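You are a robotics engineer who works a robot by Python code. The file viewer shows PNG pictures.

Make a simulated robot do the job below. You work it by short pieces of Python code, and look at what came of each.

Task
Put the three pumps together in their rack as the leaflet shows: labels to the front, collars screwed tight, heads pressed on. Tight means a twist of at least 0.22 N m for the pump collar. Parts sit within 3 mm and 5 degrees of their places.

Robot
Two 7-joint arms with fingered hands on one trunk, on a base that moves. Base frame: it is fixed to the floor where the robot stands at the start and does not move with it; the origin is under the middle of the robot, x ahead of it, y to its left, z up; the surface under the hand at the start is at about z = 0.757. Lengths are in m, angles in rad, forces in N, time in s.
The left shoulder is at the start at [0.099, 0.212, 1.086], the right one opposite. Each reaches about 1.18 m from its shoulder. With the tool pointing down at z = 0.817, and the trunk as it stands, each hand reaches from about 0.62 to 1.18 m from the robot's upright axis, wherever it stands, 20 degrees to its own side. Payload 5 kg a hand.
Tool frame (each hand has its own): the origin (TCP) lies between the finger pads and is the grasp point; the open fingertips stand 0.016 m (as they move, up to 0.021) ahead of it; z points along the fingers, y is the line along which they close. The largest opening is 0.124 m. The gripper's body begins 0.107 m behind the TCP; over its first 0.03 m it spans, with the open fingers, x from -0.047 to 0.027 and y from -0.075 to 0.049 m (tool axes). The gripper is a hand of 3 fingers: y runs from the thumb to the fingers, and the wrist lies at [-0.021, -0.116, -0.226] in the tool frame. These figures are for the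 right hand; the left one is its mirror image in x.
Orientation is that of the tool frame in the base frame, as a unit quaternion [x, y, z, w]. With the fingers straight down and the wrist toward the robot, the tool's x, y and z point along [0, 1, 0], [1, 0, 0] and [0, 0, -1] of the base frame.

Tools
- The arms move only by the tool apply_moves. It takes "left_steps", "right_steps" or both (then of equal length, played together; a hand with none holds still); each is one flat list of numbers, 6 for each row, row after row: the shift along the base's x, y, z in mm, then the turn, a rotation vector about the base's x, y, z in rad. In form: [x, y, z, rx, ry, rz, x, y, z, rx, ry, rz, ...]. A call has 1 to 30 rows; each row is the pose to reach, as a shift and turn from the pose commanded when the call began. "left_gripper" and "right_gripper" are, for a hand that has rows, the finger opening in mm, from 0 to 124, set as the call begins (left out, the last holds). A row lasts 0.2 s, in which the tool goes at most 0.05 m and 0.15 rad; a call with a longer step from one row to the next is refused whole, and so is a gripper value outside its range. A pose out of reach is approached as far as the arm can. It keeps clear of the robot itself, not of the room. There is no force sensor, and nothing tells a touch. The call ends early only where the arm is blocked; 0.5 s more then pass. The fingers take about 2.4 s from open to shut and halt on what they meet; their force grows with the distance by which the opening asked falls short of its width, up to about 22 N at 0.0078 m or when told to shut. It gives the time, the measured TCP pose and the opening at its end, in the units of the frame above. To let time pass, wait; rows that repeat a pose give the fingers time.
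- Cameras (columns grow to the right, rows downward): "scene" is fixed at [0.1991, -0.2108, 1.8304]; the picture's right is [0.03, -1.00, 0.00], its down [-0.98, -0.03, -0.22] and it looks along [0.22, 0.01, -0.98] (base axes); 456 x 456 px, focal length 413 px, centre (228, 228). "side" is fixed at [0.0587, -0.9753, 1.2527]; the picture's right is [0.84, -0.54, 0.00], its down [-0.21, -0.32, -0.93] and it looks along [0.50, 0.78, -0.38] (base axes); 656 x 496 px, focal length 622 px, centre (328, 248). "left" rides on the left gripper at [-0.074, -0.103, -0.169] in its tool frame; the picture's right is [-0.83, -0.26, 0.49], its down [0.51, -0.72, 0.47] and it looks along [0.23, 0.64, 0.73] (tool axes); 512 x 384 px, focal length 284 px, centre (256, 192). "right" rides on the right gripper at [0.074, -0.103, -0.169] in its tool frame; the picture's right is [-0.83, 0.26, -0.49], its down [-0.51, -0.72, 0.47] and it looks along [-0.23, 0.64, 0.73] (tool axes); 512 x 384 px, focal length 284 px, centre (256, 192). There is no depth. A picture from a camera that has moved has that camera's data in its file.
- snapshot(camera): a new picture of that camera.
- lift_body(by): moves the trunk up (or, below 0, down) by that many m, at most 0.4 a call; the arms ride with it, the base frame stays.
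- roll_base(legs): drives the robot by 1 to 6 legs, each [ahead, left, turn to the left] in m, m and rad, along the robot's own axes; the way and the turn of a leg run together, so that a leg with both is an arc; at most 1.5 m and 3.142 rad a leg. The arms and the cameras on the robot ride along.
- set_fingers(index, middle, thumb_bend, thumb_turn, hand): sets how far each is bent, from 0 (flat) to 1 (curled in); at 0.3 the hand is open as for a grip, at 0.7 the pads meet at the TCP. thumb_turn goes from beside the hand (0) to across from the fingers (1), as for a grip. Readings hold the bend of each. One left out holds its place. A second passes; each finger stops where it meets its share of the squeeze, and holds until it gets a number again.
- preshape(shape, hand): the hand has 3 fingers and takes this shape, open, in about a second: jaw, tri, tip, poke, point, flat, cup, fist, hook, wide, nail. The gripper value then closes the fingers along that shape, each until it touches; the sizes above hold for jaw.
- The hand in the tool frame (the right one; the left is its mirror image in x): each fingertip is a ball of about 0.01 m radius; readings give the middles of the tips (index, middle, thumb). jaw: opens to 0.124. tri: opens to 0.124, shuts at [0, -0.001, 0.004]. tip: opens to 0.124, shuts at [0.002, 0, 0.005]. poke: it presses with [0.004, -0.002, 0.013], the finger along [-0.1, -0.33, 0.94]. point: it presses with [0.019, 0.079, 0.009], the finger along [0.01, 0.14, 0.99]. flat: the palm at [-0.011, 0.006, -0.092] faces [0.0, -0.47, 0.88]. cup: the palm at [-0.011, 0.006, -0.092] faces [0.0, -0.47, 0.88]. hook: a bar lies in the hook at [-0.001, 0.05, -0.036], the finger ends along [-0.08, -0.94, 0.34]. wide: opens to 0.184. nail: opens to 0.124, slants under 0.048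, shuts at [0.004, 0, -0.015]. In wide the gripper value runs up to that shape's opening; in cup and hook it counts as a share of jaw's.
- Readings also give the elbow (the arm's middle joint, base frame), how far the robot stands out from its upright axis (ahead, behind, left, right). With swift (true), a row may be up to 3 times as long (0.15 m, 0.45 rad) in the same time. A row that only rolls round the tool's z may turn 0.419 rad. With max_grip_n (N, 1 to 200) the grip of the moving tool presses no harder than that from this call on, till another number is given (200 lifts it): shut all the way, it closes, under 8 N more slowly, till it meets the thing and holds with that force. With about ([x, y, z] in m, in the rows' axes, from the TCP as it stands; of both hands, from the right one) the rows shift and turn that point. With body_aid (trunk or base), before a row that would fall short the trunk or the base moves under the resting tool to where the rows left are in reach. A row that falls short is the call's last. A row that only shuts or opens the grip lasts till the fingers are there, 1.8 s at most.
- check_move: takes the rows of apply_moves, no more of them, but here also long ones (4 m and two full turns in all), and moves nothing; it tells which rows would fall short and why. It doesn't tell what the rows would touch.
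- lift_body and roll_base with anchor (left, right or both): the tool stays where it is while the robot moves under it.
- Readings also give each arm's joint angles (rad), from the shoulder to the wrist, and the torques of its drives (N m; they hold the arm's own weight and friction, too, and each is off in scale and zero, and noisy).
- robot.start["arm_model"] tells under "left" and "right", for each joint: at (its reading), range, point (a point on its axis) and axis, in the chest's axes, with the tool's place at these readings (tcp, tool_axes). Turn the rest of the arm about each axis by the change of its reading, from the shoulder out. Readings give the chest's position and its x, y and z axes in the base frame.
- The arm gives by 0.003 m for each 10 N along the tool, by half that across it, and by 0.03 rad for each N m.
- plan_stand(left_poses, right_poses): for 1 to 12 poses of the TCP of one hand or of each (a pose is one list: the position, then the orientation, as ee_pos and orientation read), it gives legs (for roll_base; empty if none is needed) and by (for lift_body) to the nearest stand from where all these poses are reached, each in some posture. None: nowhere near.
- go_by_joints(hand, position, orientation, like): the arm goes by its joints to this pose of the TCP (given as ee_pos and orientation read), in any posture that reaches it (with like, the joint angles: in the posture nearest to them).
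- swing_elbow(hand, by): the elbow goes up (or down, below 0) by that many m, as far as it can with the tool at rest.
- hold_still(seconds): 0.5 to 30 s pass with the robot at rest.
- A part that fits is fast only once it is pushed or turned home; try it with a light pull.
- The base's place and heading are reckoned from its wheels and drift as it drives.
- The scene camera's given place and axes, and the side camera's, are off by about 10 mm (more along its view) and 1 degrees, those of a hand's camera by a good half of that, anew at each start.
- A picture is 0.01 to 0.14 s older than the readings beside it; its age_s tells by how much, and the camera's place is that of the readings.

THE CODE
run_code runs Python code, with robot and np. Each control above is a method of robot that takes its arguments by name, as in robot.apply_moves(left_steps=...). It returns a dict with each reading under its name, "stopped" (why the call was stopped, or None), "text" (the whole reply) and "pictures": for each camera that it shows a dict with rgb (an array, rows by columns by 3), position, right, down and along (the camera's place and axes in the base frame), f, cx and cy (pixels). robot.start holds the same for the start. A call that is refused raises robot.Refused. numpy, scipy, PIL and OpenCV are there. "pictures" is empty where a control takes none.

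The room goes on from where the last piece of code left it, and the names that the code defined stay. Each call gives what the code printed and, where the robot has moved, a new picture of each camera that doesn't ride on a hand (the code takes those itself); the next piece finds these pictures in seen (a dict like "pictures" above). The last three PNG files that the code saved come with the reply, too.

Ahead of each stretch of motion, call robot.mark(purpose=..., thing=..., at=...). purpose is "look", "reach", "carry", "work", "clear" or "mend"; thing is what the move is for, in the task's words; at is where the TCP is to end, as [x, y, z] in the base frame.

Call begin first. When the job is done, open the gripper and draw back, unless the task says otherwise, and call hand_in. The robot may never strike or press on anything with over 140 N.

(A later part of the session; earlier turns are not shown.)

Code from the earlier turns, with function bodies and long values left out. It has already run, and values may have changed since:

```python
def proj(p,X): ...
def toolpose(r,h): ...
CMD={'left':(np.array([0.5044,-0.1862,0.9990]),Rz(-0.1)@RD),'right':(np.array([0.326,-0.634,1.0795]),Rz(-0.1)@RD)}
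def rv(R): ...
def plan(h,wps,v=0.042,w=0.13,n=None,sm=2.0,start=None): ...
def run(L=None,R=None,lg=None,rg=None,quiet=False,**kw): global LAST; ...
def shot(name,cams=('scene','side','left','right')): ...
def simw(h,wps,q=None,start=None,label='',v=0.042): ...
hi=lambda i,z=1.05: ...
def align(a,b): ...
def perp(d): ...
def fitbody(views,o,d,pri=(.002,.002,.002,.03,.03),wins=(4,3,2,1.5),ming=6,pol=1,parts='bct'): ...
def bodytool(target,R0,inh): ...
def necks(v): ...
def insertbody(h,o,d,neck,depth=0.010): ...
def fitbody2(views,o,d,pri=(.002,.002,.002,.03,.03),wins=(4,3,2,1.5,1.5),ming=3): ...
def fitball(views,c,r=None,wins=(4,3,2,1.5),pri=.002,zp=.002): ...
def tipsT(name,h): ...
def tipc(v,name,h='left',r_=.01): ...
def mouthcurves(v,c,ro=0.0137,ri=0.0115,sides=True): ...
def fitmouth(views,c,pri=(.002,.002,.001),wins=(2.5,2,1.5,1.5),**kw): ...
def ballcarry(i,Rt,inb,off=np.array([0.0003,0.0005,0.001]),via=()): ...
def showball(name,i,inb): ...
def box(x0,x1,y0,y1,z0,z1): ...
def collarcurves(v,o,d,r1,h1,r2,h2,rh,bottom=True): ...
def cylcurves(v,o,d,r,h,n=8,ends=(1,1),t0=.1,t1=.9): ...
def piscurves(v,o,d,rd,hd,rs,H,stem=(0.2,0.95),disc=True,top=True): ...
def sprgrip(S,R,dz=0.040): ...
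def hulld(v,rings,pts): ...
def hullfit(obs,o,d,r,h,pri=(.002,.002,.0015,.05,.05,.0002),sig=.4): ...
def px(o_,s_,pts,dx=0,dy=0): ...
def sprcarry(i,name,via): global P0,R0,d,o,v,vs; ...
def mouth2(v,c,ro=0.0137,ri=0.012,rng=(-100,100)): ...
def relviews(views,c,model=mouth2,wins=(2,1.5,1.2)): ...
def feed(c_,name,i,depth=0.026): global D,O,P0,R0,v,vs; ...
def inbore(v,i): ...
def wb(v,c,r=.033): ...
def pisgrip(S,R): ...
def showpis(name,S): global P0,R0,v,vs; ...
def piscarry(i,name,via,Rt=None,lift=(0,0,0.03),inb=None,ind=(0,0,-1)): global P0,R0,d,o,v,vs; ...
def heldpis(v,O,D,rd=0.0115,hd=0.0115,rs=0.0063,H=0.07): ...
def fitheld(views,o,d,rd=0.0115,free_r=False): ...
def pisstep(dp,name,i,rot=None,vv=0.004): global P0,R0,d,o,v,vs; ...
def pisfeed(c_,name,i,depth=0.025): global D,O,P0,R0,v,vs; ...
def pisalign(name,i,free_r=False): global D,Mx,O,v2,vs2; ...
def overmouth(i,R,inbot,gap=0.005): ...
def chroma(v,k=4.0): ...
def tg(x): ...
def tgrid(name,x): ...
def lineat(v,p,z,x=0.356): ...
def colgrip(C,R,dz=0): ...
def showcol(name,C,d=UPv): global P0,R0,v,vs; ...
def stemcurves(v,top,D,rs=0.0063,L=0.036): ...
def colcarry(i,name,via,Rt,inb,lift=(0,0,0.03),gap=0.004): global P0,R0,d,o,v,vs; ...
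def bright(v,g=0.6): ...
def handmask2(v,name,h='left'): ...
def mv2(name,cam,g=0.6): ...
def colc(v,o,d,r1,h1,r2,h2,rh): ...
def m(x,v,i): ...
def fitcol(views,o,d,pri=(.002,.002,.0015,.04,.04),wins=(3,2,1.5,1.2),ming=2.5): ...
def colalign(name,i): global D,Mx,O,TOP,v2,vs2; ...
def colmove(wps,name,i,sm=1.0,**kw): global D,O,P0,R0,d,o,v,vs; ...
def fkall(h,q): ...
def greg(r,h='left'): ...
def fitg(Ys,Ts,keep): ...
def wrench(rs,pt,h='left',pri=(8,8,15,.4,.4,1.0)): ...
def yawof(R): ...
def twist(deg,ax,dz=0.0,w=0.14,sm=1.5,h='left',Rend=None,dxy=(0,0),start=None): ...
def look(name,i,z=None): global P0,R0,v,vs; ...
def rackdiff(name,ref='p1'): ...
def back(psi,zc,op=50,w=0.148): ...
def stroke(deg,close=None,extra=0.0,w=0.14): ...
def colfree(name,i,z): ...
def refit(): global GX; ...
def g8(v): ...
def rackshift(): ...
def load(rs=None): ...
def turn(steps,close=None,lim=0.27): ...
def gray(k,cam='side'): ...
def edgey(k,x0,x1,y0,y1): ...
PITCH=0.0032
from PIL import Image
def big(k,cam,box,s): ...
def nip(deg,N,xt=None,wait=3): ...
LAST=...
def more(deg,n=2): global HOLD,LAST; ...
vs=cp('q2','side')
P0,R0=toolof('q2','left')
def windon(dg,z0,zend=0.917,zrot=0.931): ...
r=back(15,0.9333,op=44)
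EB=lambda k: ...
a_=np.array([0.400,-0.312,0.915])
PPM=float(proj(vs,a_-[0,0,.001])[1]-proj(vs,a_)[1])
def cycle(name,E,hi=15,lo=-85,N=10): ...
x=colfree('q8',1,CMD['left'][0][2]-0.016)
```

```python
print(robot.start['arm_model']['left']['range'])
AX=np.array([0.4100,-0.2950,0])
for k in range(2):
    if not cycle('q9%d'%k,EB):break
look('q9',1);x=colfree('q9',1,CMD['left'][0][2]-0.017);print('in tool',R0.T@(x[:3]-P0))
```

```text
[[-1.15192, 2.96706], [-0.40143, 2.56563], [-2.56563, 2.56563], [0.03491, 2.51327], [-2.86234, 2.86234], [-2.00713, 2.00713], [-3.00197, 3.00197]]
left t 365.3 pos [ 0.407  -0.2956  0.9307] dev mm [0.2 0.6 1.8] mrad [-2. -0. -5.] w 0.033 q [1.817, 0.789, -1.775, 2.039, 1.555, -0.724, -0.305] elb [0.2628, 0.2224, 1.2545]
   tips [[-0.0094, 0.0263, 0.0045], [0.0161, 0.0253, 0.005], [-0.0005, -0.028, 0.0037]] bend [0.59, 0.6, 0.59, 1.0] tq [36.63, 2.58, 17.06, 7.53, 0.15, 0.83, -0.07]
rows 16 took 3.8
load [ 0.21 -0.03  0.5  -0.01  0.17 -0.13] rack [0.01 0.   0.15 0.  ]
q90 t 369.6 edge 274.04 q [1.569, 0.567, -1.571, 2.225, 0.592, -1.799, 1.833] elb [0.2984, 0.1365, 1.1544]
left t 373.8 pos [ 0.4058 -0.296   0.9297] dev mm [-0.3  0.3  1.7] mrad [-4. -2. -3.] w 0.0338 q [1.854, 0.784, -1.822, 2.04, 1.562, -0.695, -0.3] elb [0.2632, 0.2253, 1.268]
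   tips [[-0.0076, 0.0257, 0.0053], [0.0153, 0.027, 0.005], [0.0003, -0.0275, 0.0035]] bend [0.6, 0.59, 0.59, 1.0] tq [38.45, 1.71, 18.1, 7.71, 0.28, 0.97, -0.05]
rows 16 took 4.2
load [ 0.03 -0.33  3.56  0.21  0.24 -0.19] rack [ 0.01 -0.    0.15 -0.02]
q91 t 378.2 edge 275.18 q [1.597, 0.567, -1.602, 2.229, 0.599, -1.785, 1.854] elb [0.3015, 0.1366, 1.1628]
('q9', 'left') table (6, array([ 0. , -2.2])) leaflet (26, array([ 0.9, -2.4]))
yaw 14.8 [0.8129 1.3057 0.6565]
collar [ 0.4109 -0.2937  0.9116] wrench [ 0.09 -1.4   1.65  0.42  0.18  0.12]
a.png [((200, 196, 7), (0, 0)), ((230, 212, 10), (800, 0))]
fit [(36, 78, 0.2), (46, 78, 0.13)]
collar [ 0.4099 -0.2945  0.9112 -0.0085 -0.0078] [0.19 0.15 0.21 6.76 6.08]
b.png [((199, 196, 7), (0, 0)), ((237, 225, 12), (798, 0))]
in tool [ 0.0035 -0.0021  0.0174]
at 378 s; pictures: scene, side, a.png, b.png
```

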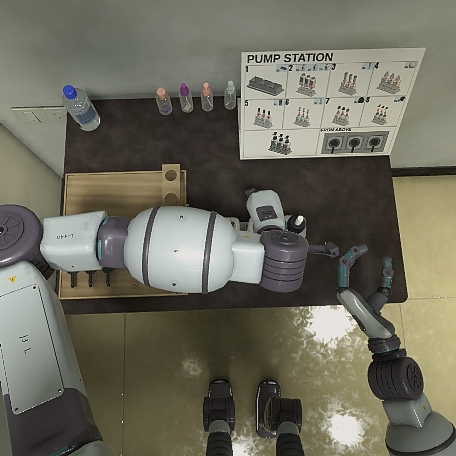

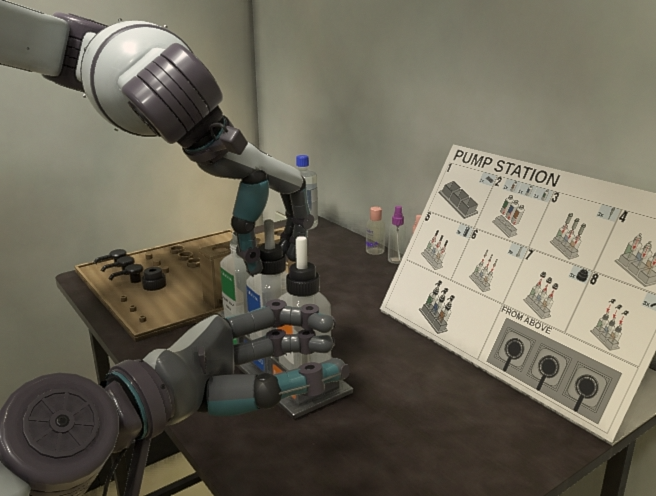

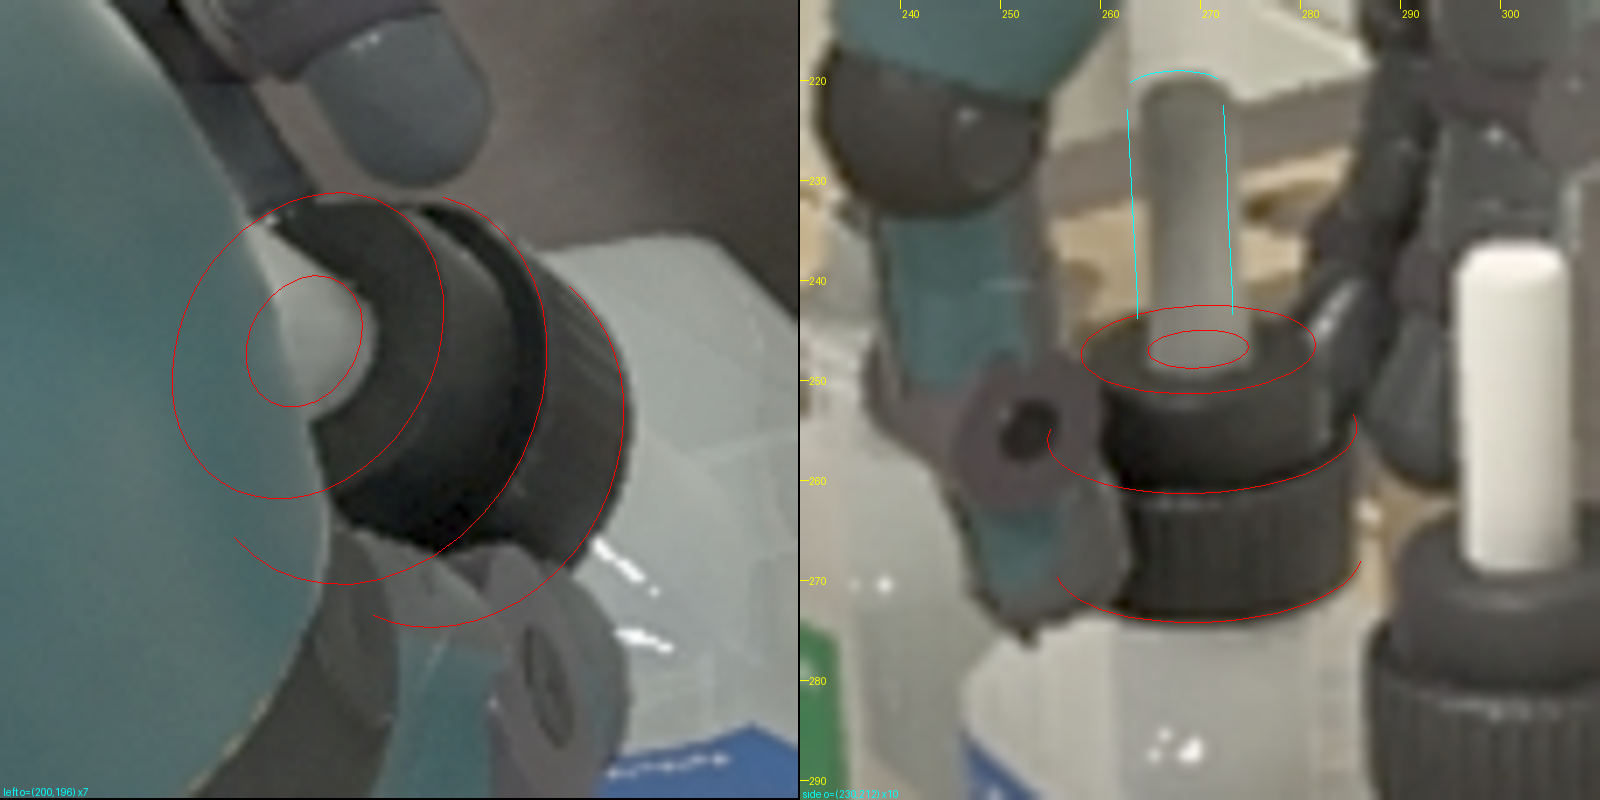

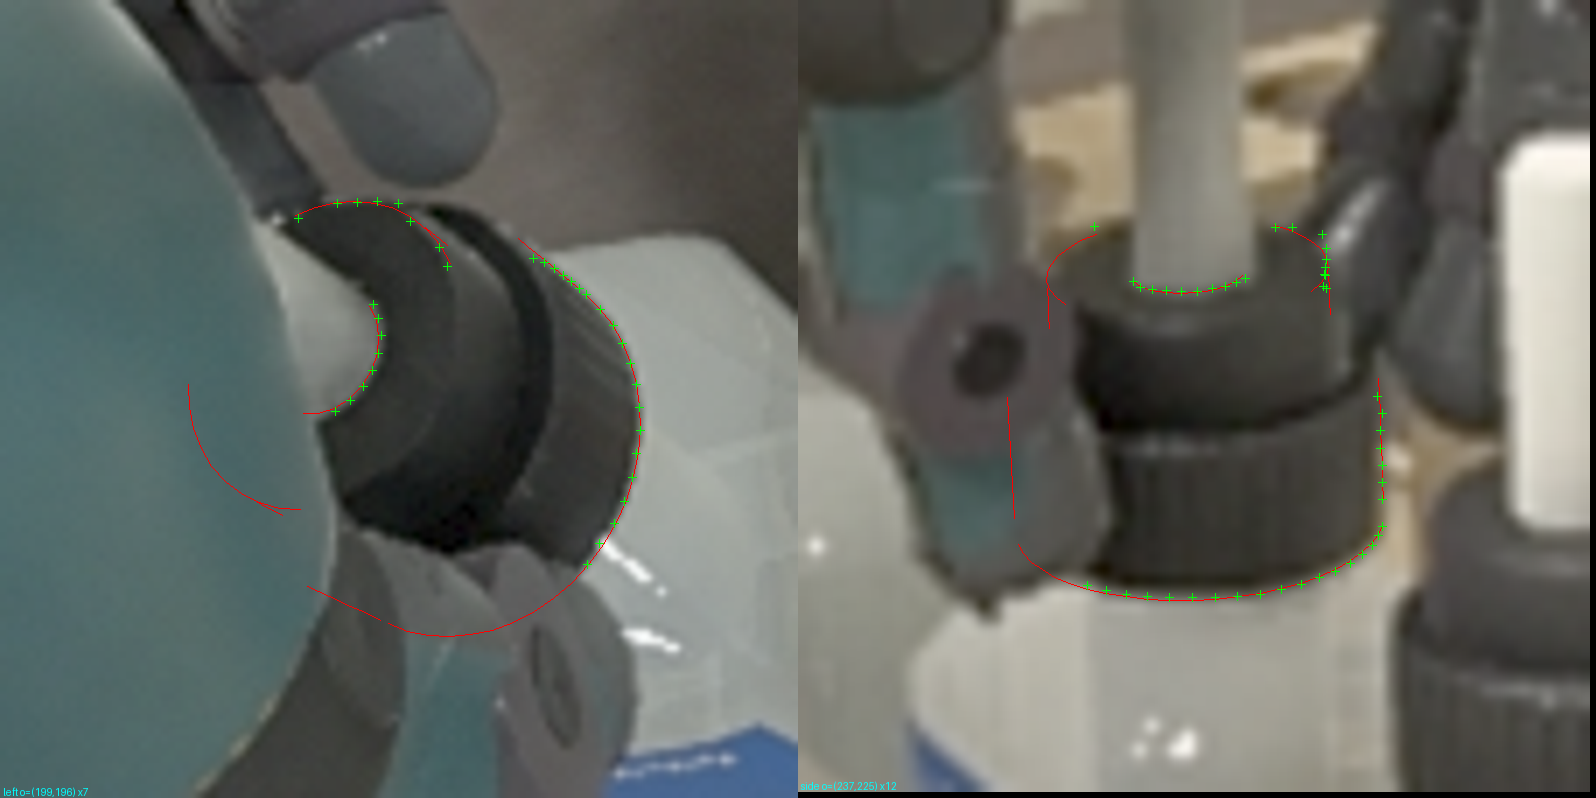

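```python
def twistnow(rs=None):
    rs=rs or [LAST];w_=load(rs)[0];dv=np.mean([rv(toolpose(r,'left')[1]@CMD['left'][1].T)[2] for r in rs])
    return 0.5*(-w_[5]-0.1)+0.5*dv/0.03,w_,dv
def tighten(first,step=13,lo=-86,N=20,aim=0.33):
    global LAST
    k=0
    while yawof(CMD['left'][1])-(step if k else first)>=lo:
        p0,R_=CMD['left'];a=np.r_[AX[:2],p0[2]];dg=step if k else first
        PL=([CMD['left']]*3 if k==0 and N else [])+twist(-dg,a,-PITCH*dg/360,w=0.12,sm=1.0)
        robot.mark(purpose='work',thing='collar',at=[float(x) for x in PL[-1][0]])
        r=run(L=PL,quiet=True,**({'lg':0,'max_grip_n':N} if k==0 and N else {}));k+=1
        T_,w_,dv=twistnow();rk=rackshift();tp=np.array(r['left_fingertips'])
        print('yaw',round(yawof(CMD['left'][1])),'T',round(T_,2),'dev',round(dv*1000,1),'load',np.round(w_,2),'rack',rk,'tips',np.round(tp[:,:2]*1000,1).tolist())
        if r['stopped'] or np.abs(rk).max()>0.6 or tp[0,1]<0.0205 or np.hypot(*w_[:2])>5.5:print('HALT');return False
        if T_>aim:
            r0=LAST;LAST=robot.hold_still(seconds=0.5);T_,w_,dv=twistnow([r0,LAST]);print('held: T',round(T_,2),np.round(w_,2),round(dv*1000,1));return True
    return None
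inO=np.array([0.003,-0.001,0.017])
print(tighten(35))
look('q10',1)
```

```text
yaw -20 T -0.26 dev -6.3 load [-0.39  8.78 -7.48  0.01 -0.29  0.21] rack [ 0.03 -0.01  0.05 -0.03] tips [[-8.1, 9.7], [15.0, 23.6], [-4.9, -6.1]]
HALT
False
('q10', 'left') table (16, array([ 0.6, -1.7])) leaflet (35, array([ 1.4, -3.5]))
yaw -20.3 [ 0.7718 -4.4357  5.35  ]
collar [ 0.4105 -0.3005  0.916 ] wrench [-0.39  8.78 -7.48  0.01 -0.29  0.21]
a.png [((201, 195, 7), (0, 0)), ((230, 212, 10), (800, 0))]
at 382 s; pictures: scene, side, a.png
```

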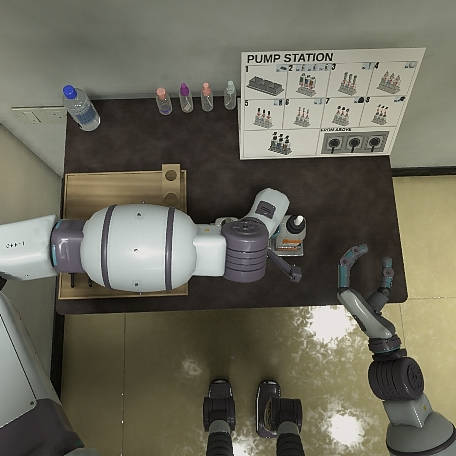

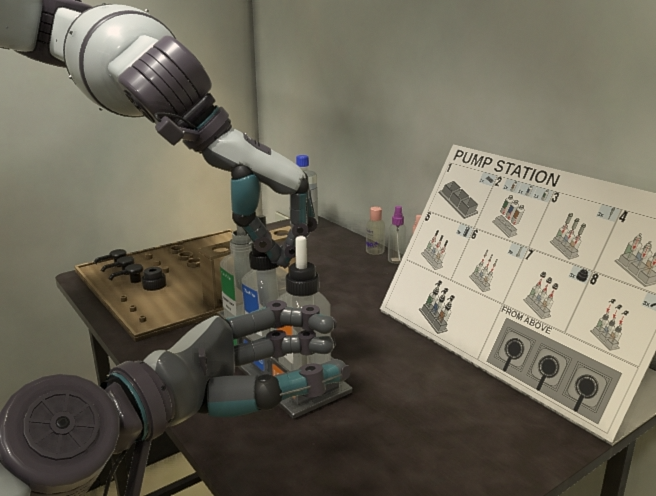

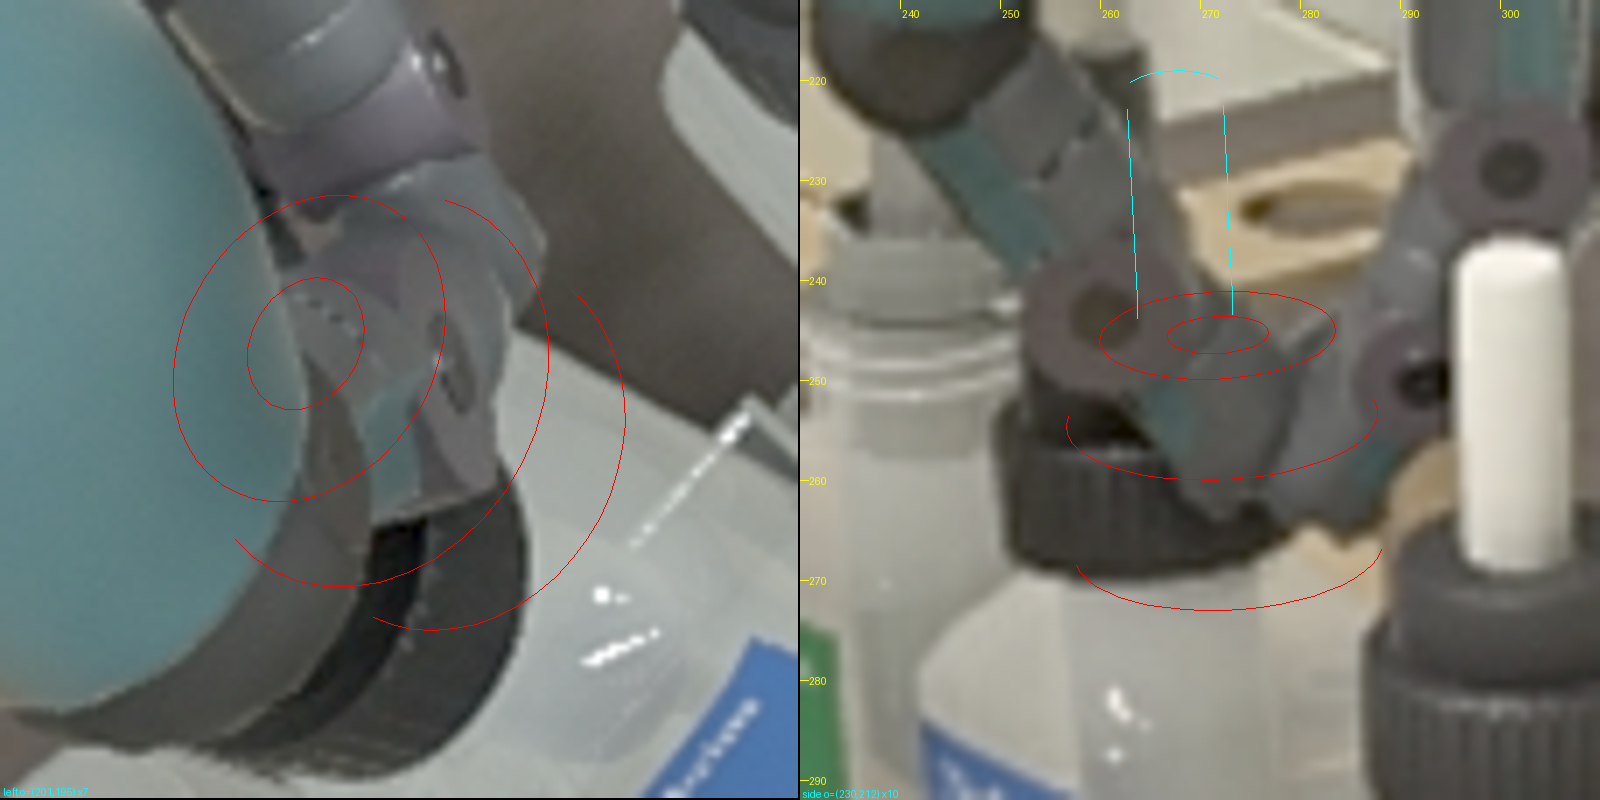

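```python
shot('q11',('side','left','right'))
ims=[big(k,'side',(200,160,380,410),4) for k in('q9','q11')]
W_=Image.new('RGB',(1440,1000));W_.paste(ims[0],(0,0));W_.paste(ims[1],(720,0));W_.save('a.png')
big('q11','left',(0,0,512,384),3).save('b.png');big('q11','right',(150,0,430,200),5).save('c.png')
print(LAST['left_fingertips'],LAST['left_bend'],LAST['left_gripper_width'])
```

```text
[[-0.0081, 0.0097, 0.0001], [0.015, 0.0236, 0.0044], [-0.0049, -0.0061, -0.0018]] [0.71, 0.62, 0.62, 1.0] 0.0224
at 383 s; pictures: a.png, b.png, c.png
```

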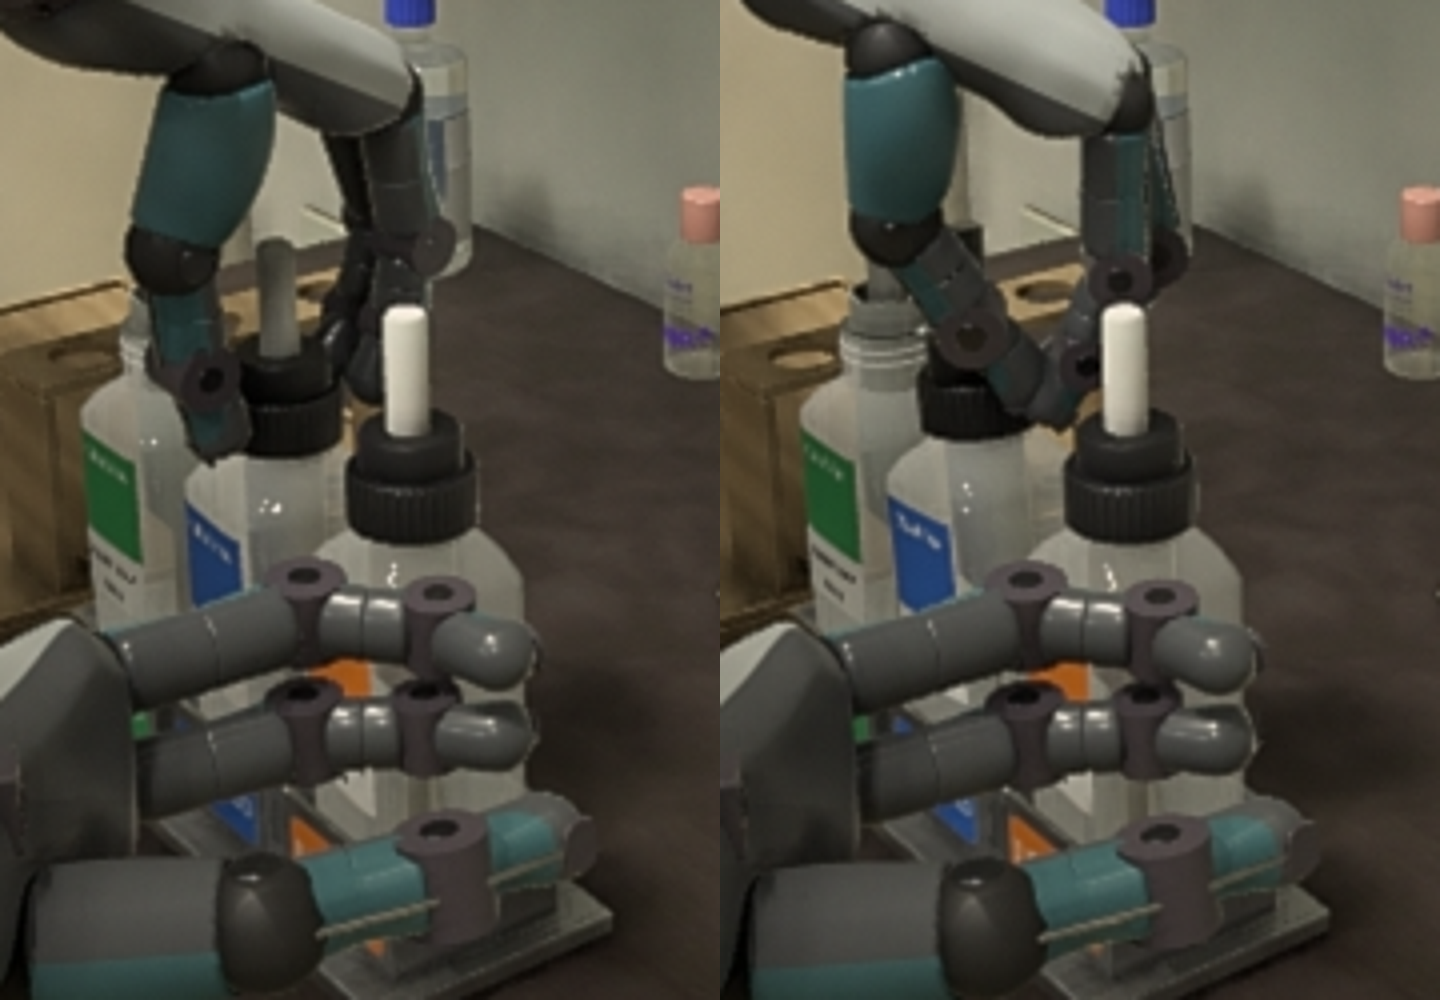

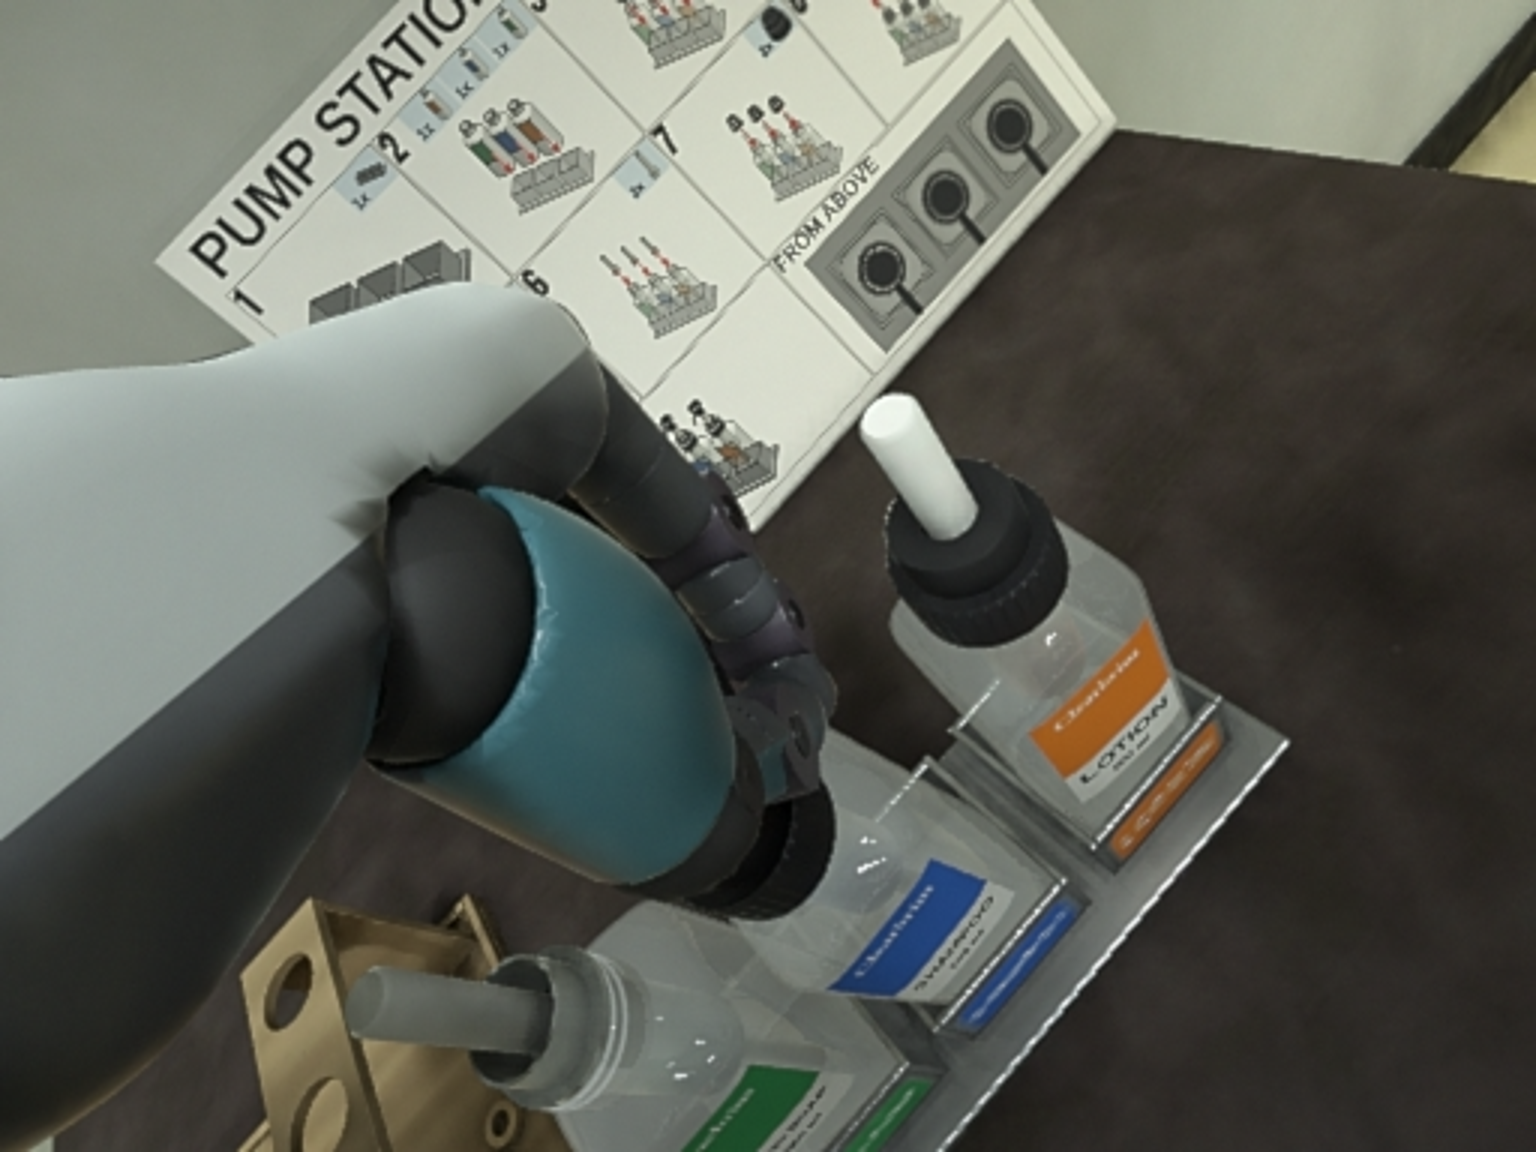

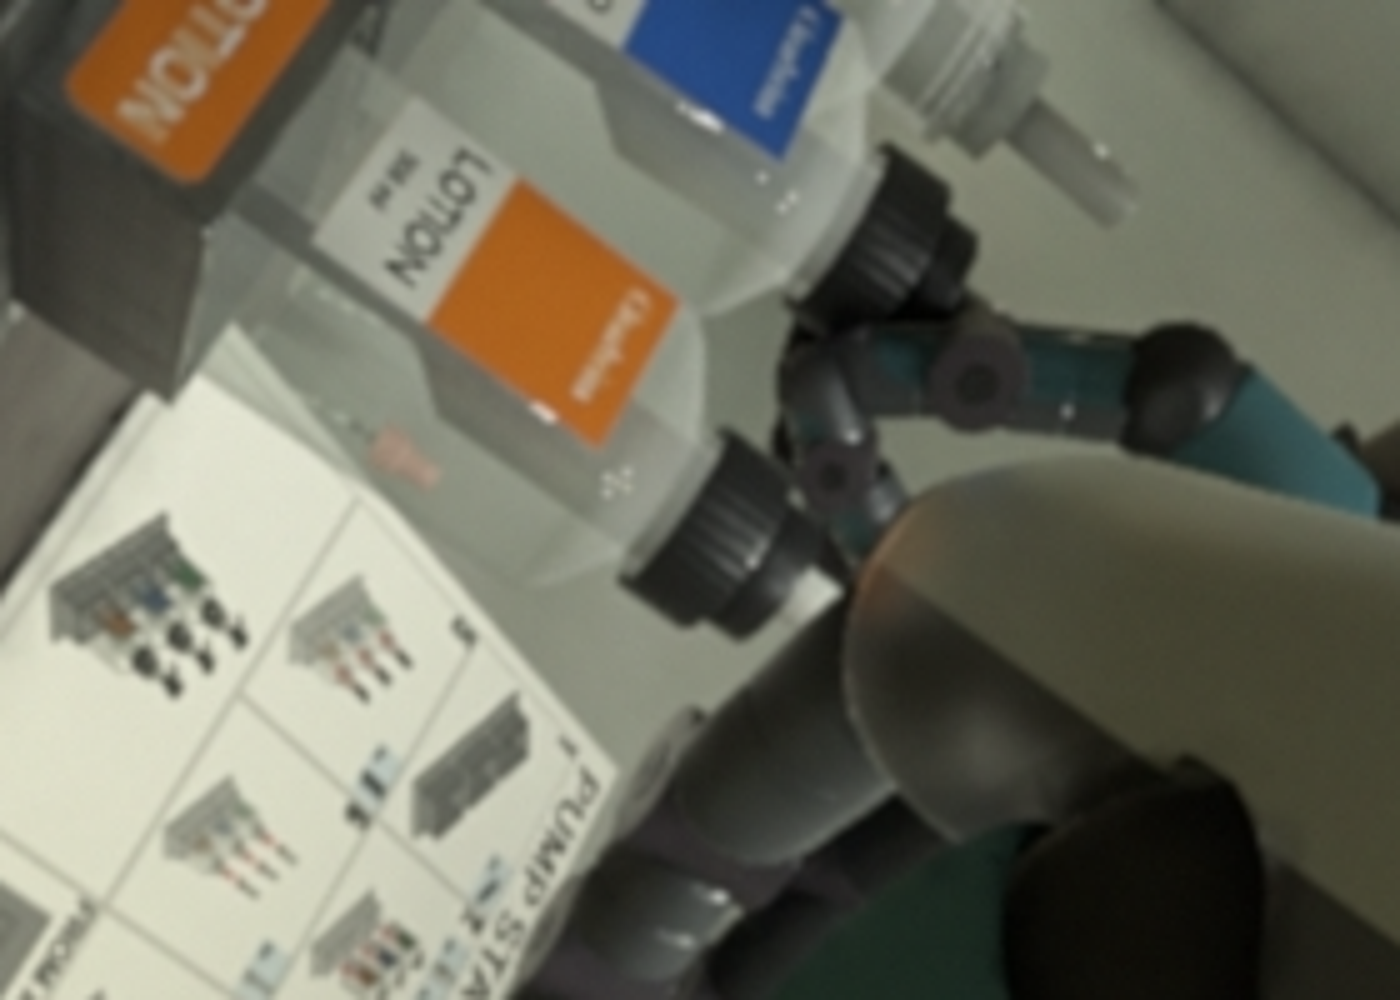

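```python
p0,R_=CMD['left']
robot.mark(purpose='mend',thing='collar',at=[float(x) for x in p0])
r=run(L=plan('left',[(p0-R_[:,0]*0.012+[0,0,0.002],None,0.007)],sm=1.0));print(np.round(load()[0],2),rackshift())
r=run(L=[CMD['left']]*2+plan('left',[(p0,None,0.007)],sm=1.0),lg=46);print(np.round(load()[0],2),rackshift())
look('q12',1);x=colfree('q12',1,0.911);print('in tool',R0.T@(x[:3]-P0),EB('q9'),EB('q12'))
```

```text
left t 383.6 pos [ 0.405  -0.3093  0.9313] dev mm [-0.5  1.1  1.6] mrad [-0. -0.  1.] w 0.0085 q [1.665, 0.7, -1.665, 2.265, 0.614, -1.314, 1.346] elb [0.2789, 0.1905, 1.2015]
   tips [[-0.0086, 0.0107, 0.0036], [0.0155, 0.0093, 0.002], [-0.0027, 0.0016, -0.0037]] bend [0.7, 0.71, 0.75, 1.0] tq [32.83, 3.27, 13.47, 9.29, -0.72, -0.41, -0.03]
[-1.13 -0.63 -2.63  0.44  0.22  0.31] [-0.26 -0.26 -0.38 -0.32]
left t 385.8 pos [ 0.4091 -0.2982  0.9284] dev mm [-0.5  0.9  0.7] mrad [-3.  0.  1.] w 0.0458 q [1.662, 0.726, -1.663, 2.265, 0.614, -1.295, 1.33] elb [0.2691, 0.2019, 1.2005]
   tips [[-0.0093, 0.0333, 0.0054], [0.0149, 0.033, 0.0054], [-0.0009, -0.0345, 0.0039]] bend [0.55, 0.55, 0.56, 1.0] tq [35.34, 3.97, 15.9, 9.95, -1.4, 0.14, -0.05]
[-0.34  0.68  2.07 -0.08  0.21 -0.08] [-0.28 -0.29 -0.39 -0.33]
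('q12', 'left') table (15, array([-0. , -1.8])) leaflet (36, array([ 0.9, -2.6]))
yaw -19.9 [-0.0103  1.0112  0.5829]
collar [ 0.4096 -0.295   0.9112] wrench [-0.34  0.68  2.07 -0.08  0.21 -0.08]
a.png [((201, 195, 7), (0, 0)), ((230, 212, 10), (800, 0))]
fit [(40, 78, 0.21), (73, 78, 0.17)]
collar [ 0.4107 -0.2938  0.9108 -0.002  -0.0136] [0.17 0.12 0.16 6.87 5.83]
b.png [((197, 195, 7), (0, 0)), ((237, 225, 12), (798, 0))]
in tool [ 0.0045 -0.0004  0.0174] 275.21 275.31
at 386 s; pictures: scene, side, a.png, b.png
```

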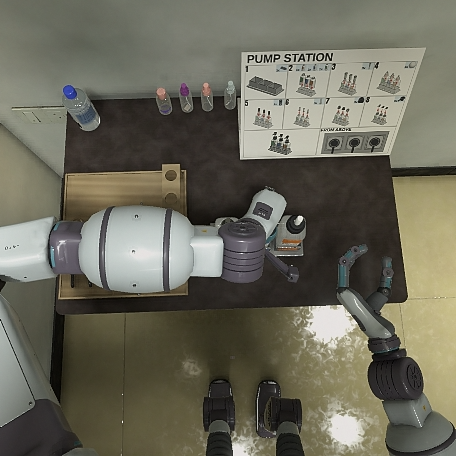

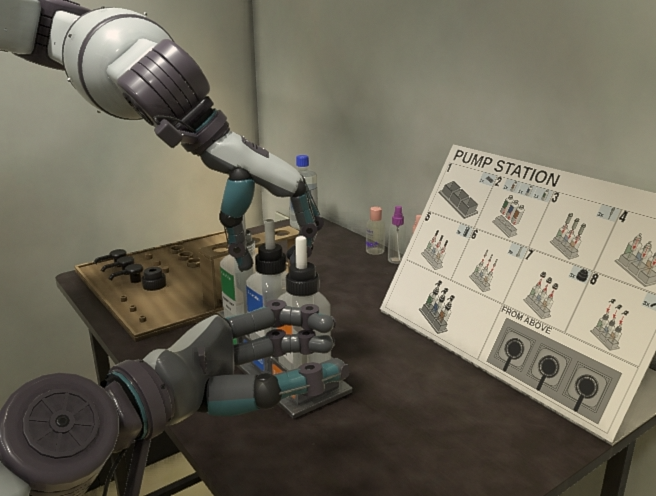

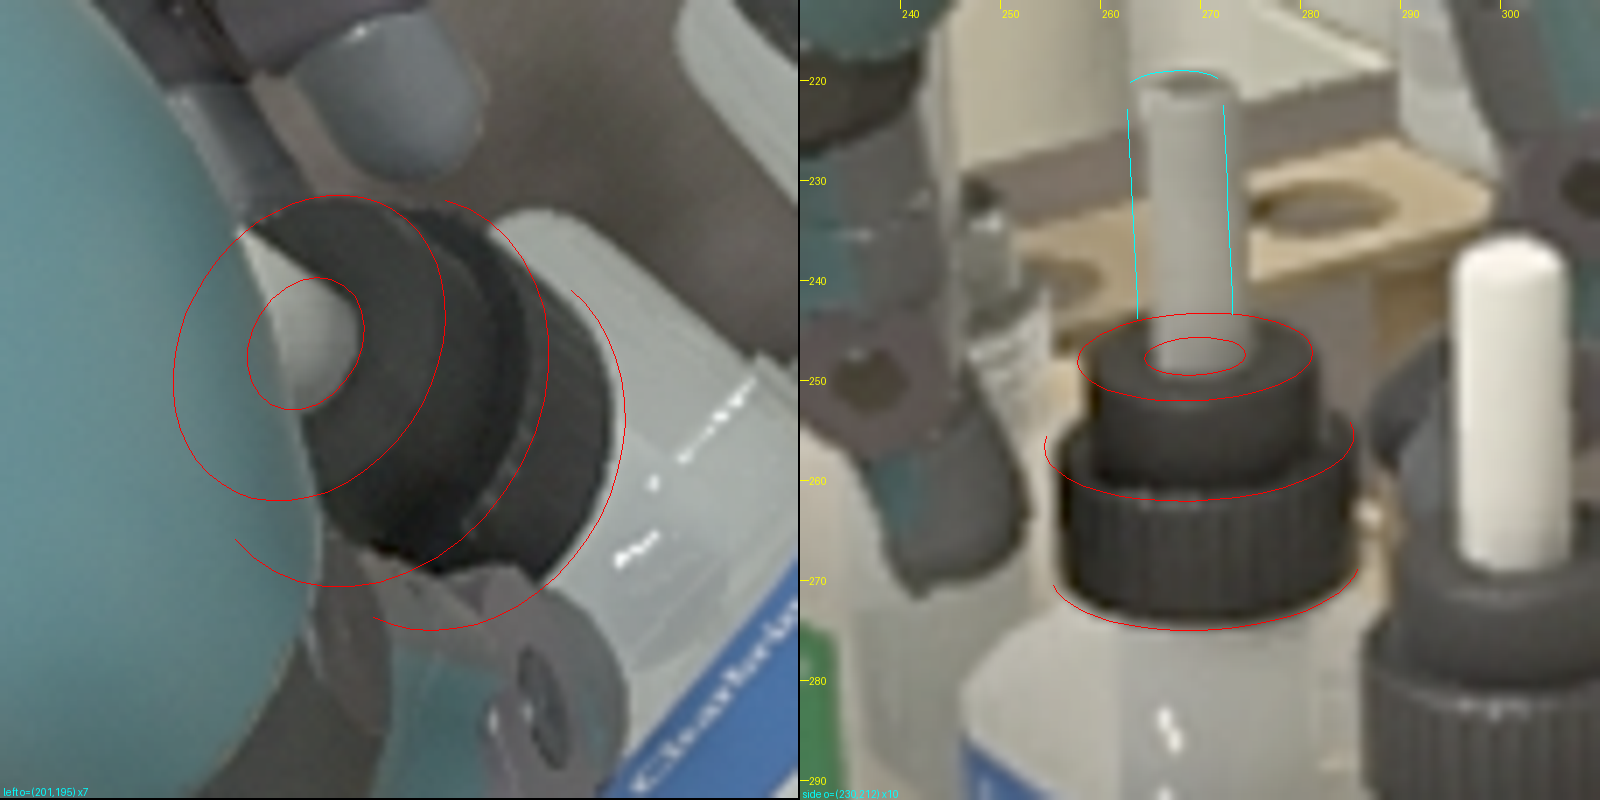

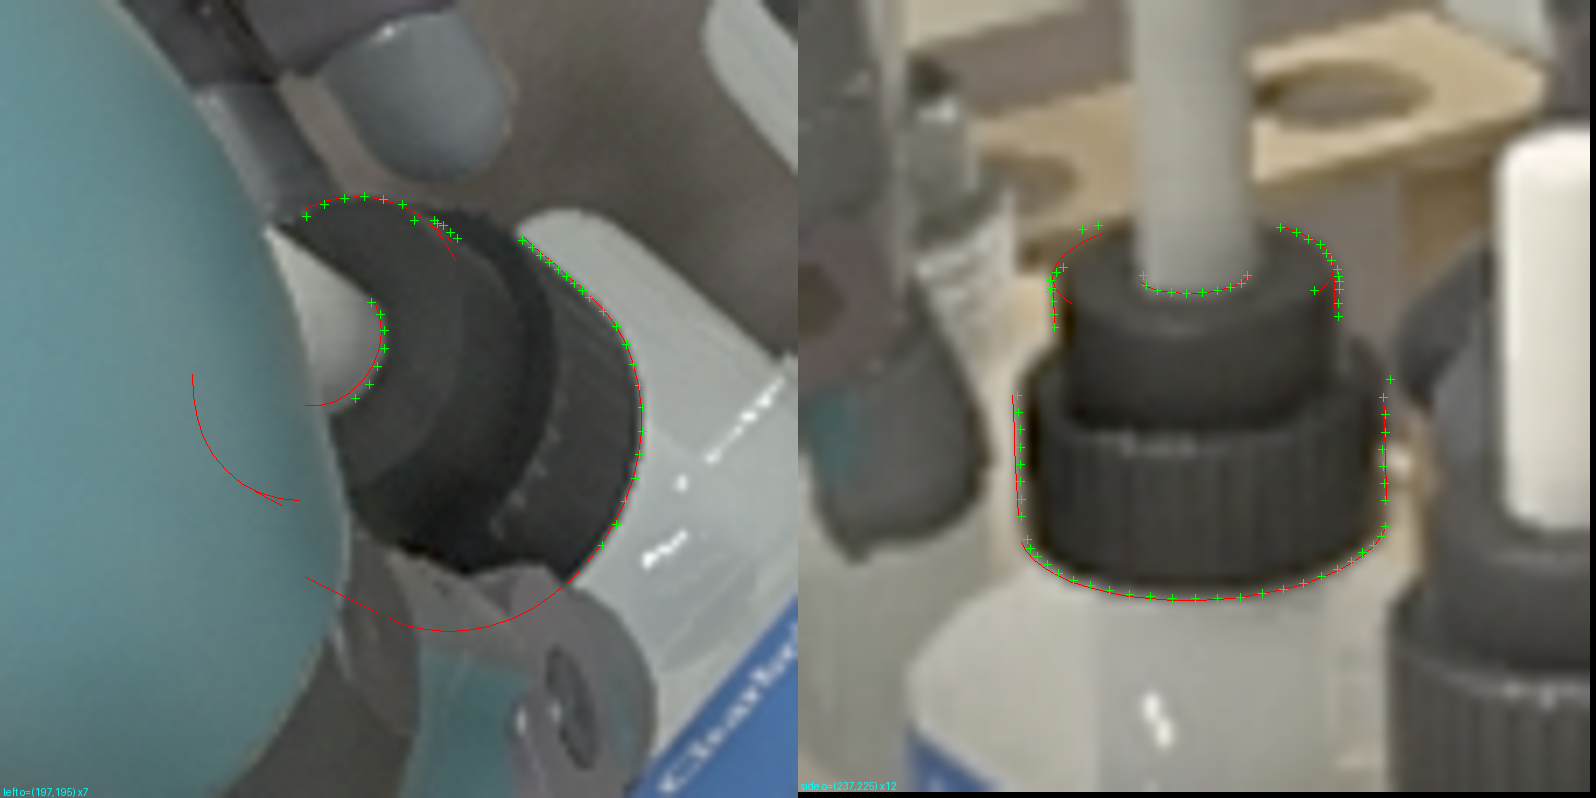

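```python
RACK0=g8(robot.snapshot(camera='side')['pictures']['side'])
AX=np.array([0.4106,-0.2947,0]);inO=np.array([0.002,-0.001,0.017])
def tighten(first,step=9,lo=-86,N=20,aim=0.33,nmax=9,recentre=True):
    global LAST
    for k in range(nmax):
        p0,R_=CMD['left'];dg=step if k else first
        if yawof(R_)-dg<lo:return None
        if k==0 and N and recentre:p0=np.r_[AX[:2]-(R_@inO)[:2],p0[2]]
        a=np.r_[AX[:2],p0[2]]
        PL=([(p0,R_)]*3 if k==0 and N else [])+twist(-dg,a,-PITCH*dg/360,w=0.12,sm=0.6,start=(p0,R_))
        robot.mark(purpose='work',thing='collar',at=[float(x) for x in PL[-1][0]])
        r=run(L=PL,quiet=True,**({'lg':0,'max_grip_n':N} if k==0 and N else {}))
        T_,w_,dv=twistnow();rk=rackshift();tp=np.array(r['left_fingertips'])
        print('t',r['time_s'],'yaw',round(yawof(CMD['left'][1])),'T',round(T_,2),'dev',round(dv*1000,1),'load',np.round(w_,2),'rack',rk,'tips',np.round(tp[:,:2]*1000,1).tolist())
        if r['stopped'] or np.abs(rk).max()>0.6 or tp[0,1]<0.0205 or np.hypot(*w_[:2])>5.5:print('HALT');return False
        if T_>aim:
            r0=LAST;LAST=robot.hold_still(seconds=0.5);T_,w_,dv=twistnow([r0,LAST]);print('held: T',round(T_,2),np.round(w_,2),round(dv*1000,1),LAST['left_fingertips']);return True
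print(tighten(10,step=8,nmax=3))
look('q13',1);x=colfree('q13',1,0.911);print('in tool',R0.T@(x[:3]-P0))
```

```text
t 387.4 yaw -30 T -0.11 dev 0.0 load [ 1.48 -1.78  0.52  0.43 -0.02  0.12] rack [ 0.   -0.    0.02  0.01] tips [[-8.4, 25.0], [16.0, 24.1], [-1.5, -27.8]]
t 388.2 yaw -38 T -0.01 dev 5.4 load [ 6.11  1.94 -8.5   0.16  0.24  0.1 ] rack [ 0.09 -0.02  0.02 -0.01] tips [[-9.3, 11.6], [16.6, 27.7], [-2.8, -14.7]]
HALT
False
('q13', 'left') table (15, array([-3.9, -2.1])) leaflet (32, array([-4.4, -2.8]))
yaw -38.2 [-0.8763 -5.7392  4.7662]
collar [ 0.4098 -0.3006  0.9152] wrench [ 6.11  1.94 -8.5   0.16  0.24  0.1 ]
a.png [((202, 195, 7), (0, 0)), ((230, 212, 10), (800, 0))]
fit [(7, 78, 0.37), (15, 78, 0.27)]
collar [ 0.4089 -0.2909  0.9142 -0.0008  0.0018] [0.3  0.33 0.38 9.65 9.45]
b.png [((195, 206, 7), (0, 0)), ((235, 223, 12), (798, 0))]
in tool [ 0.0091 -0.0077  0.018 ]
at 390 s; pictures: scene, side, a.png, b.png
```

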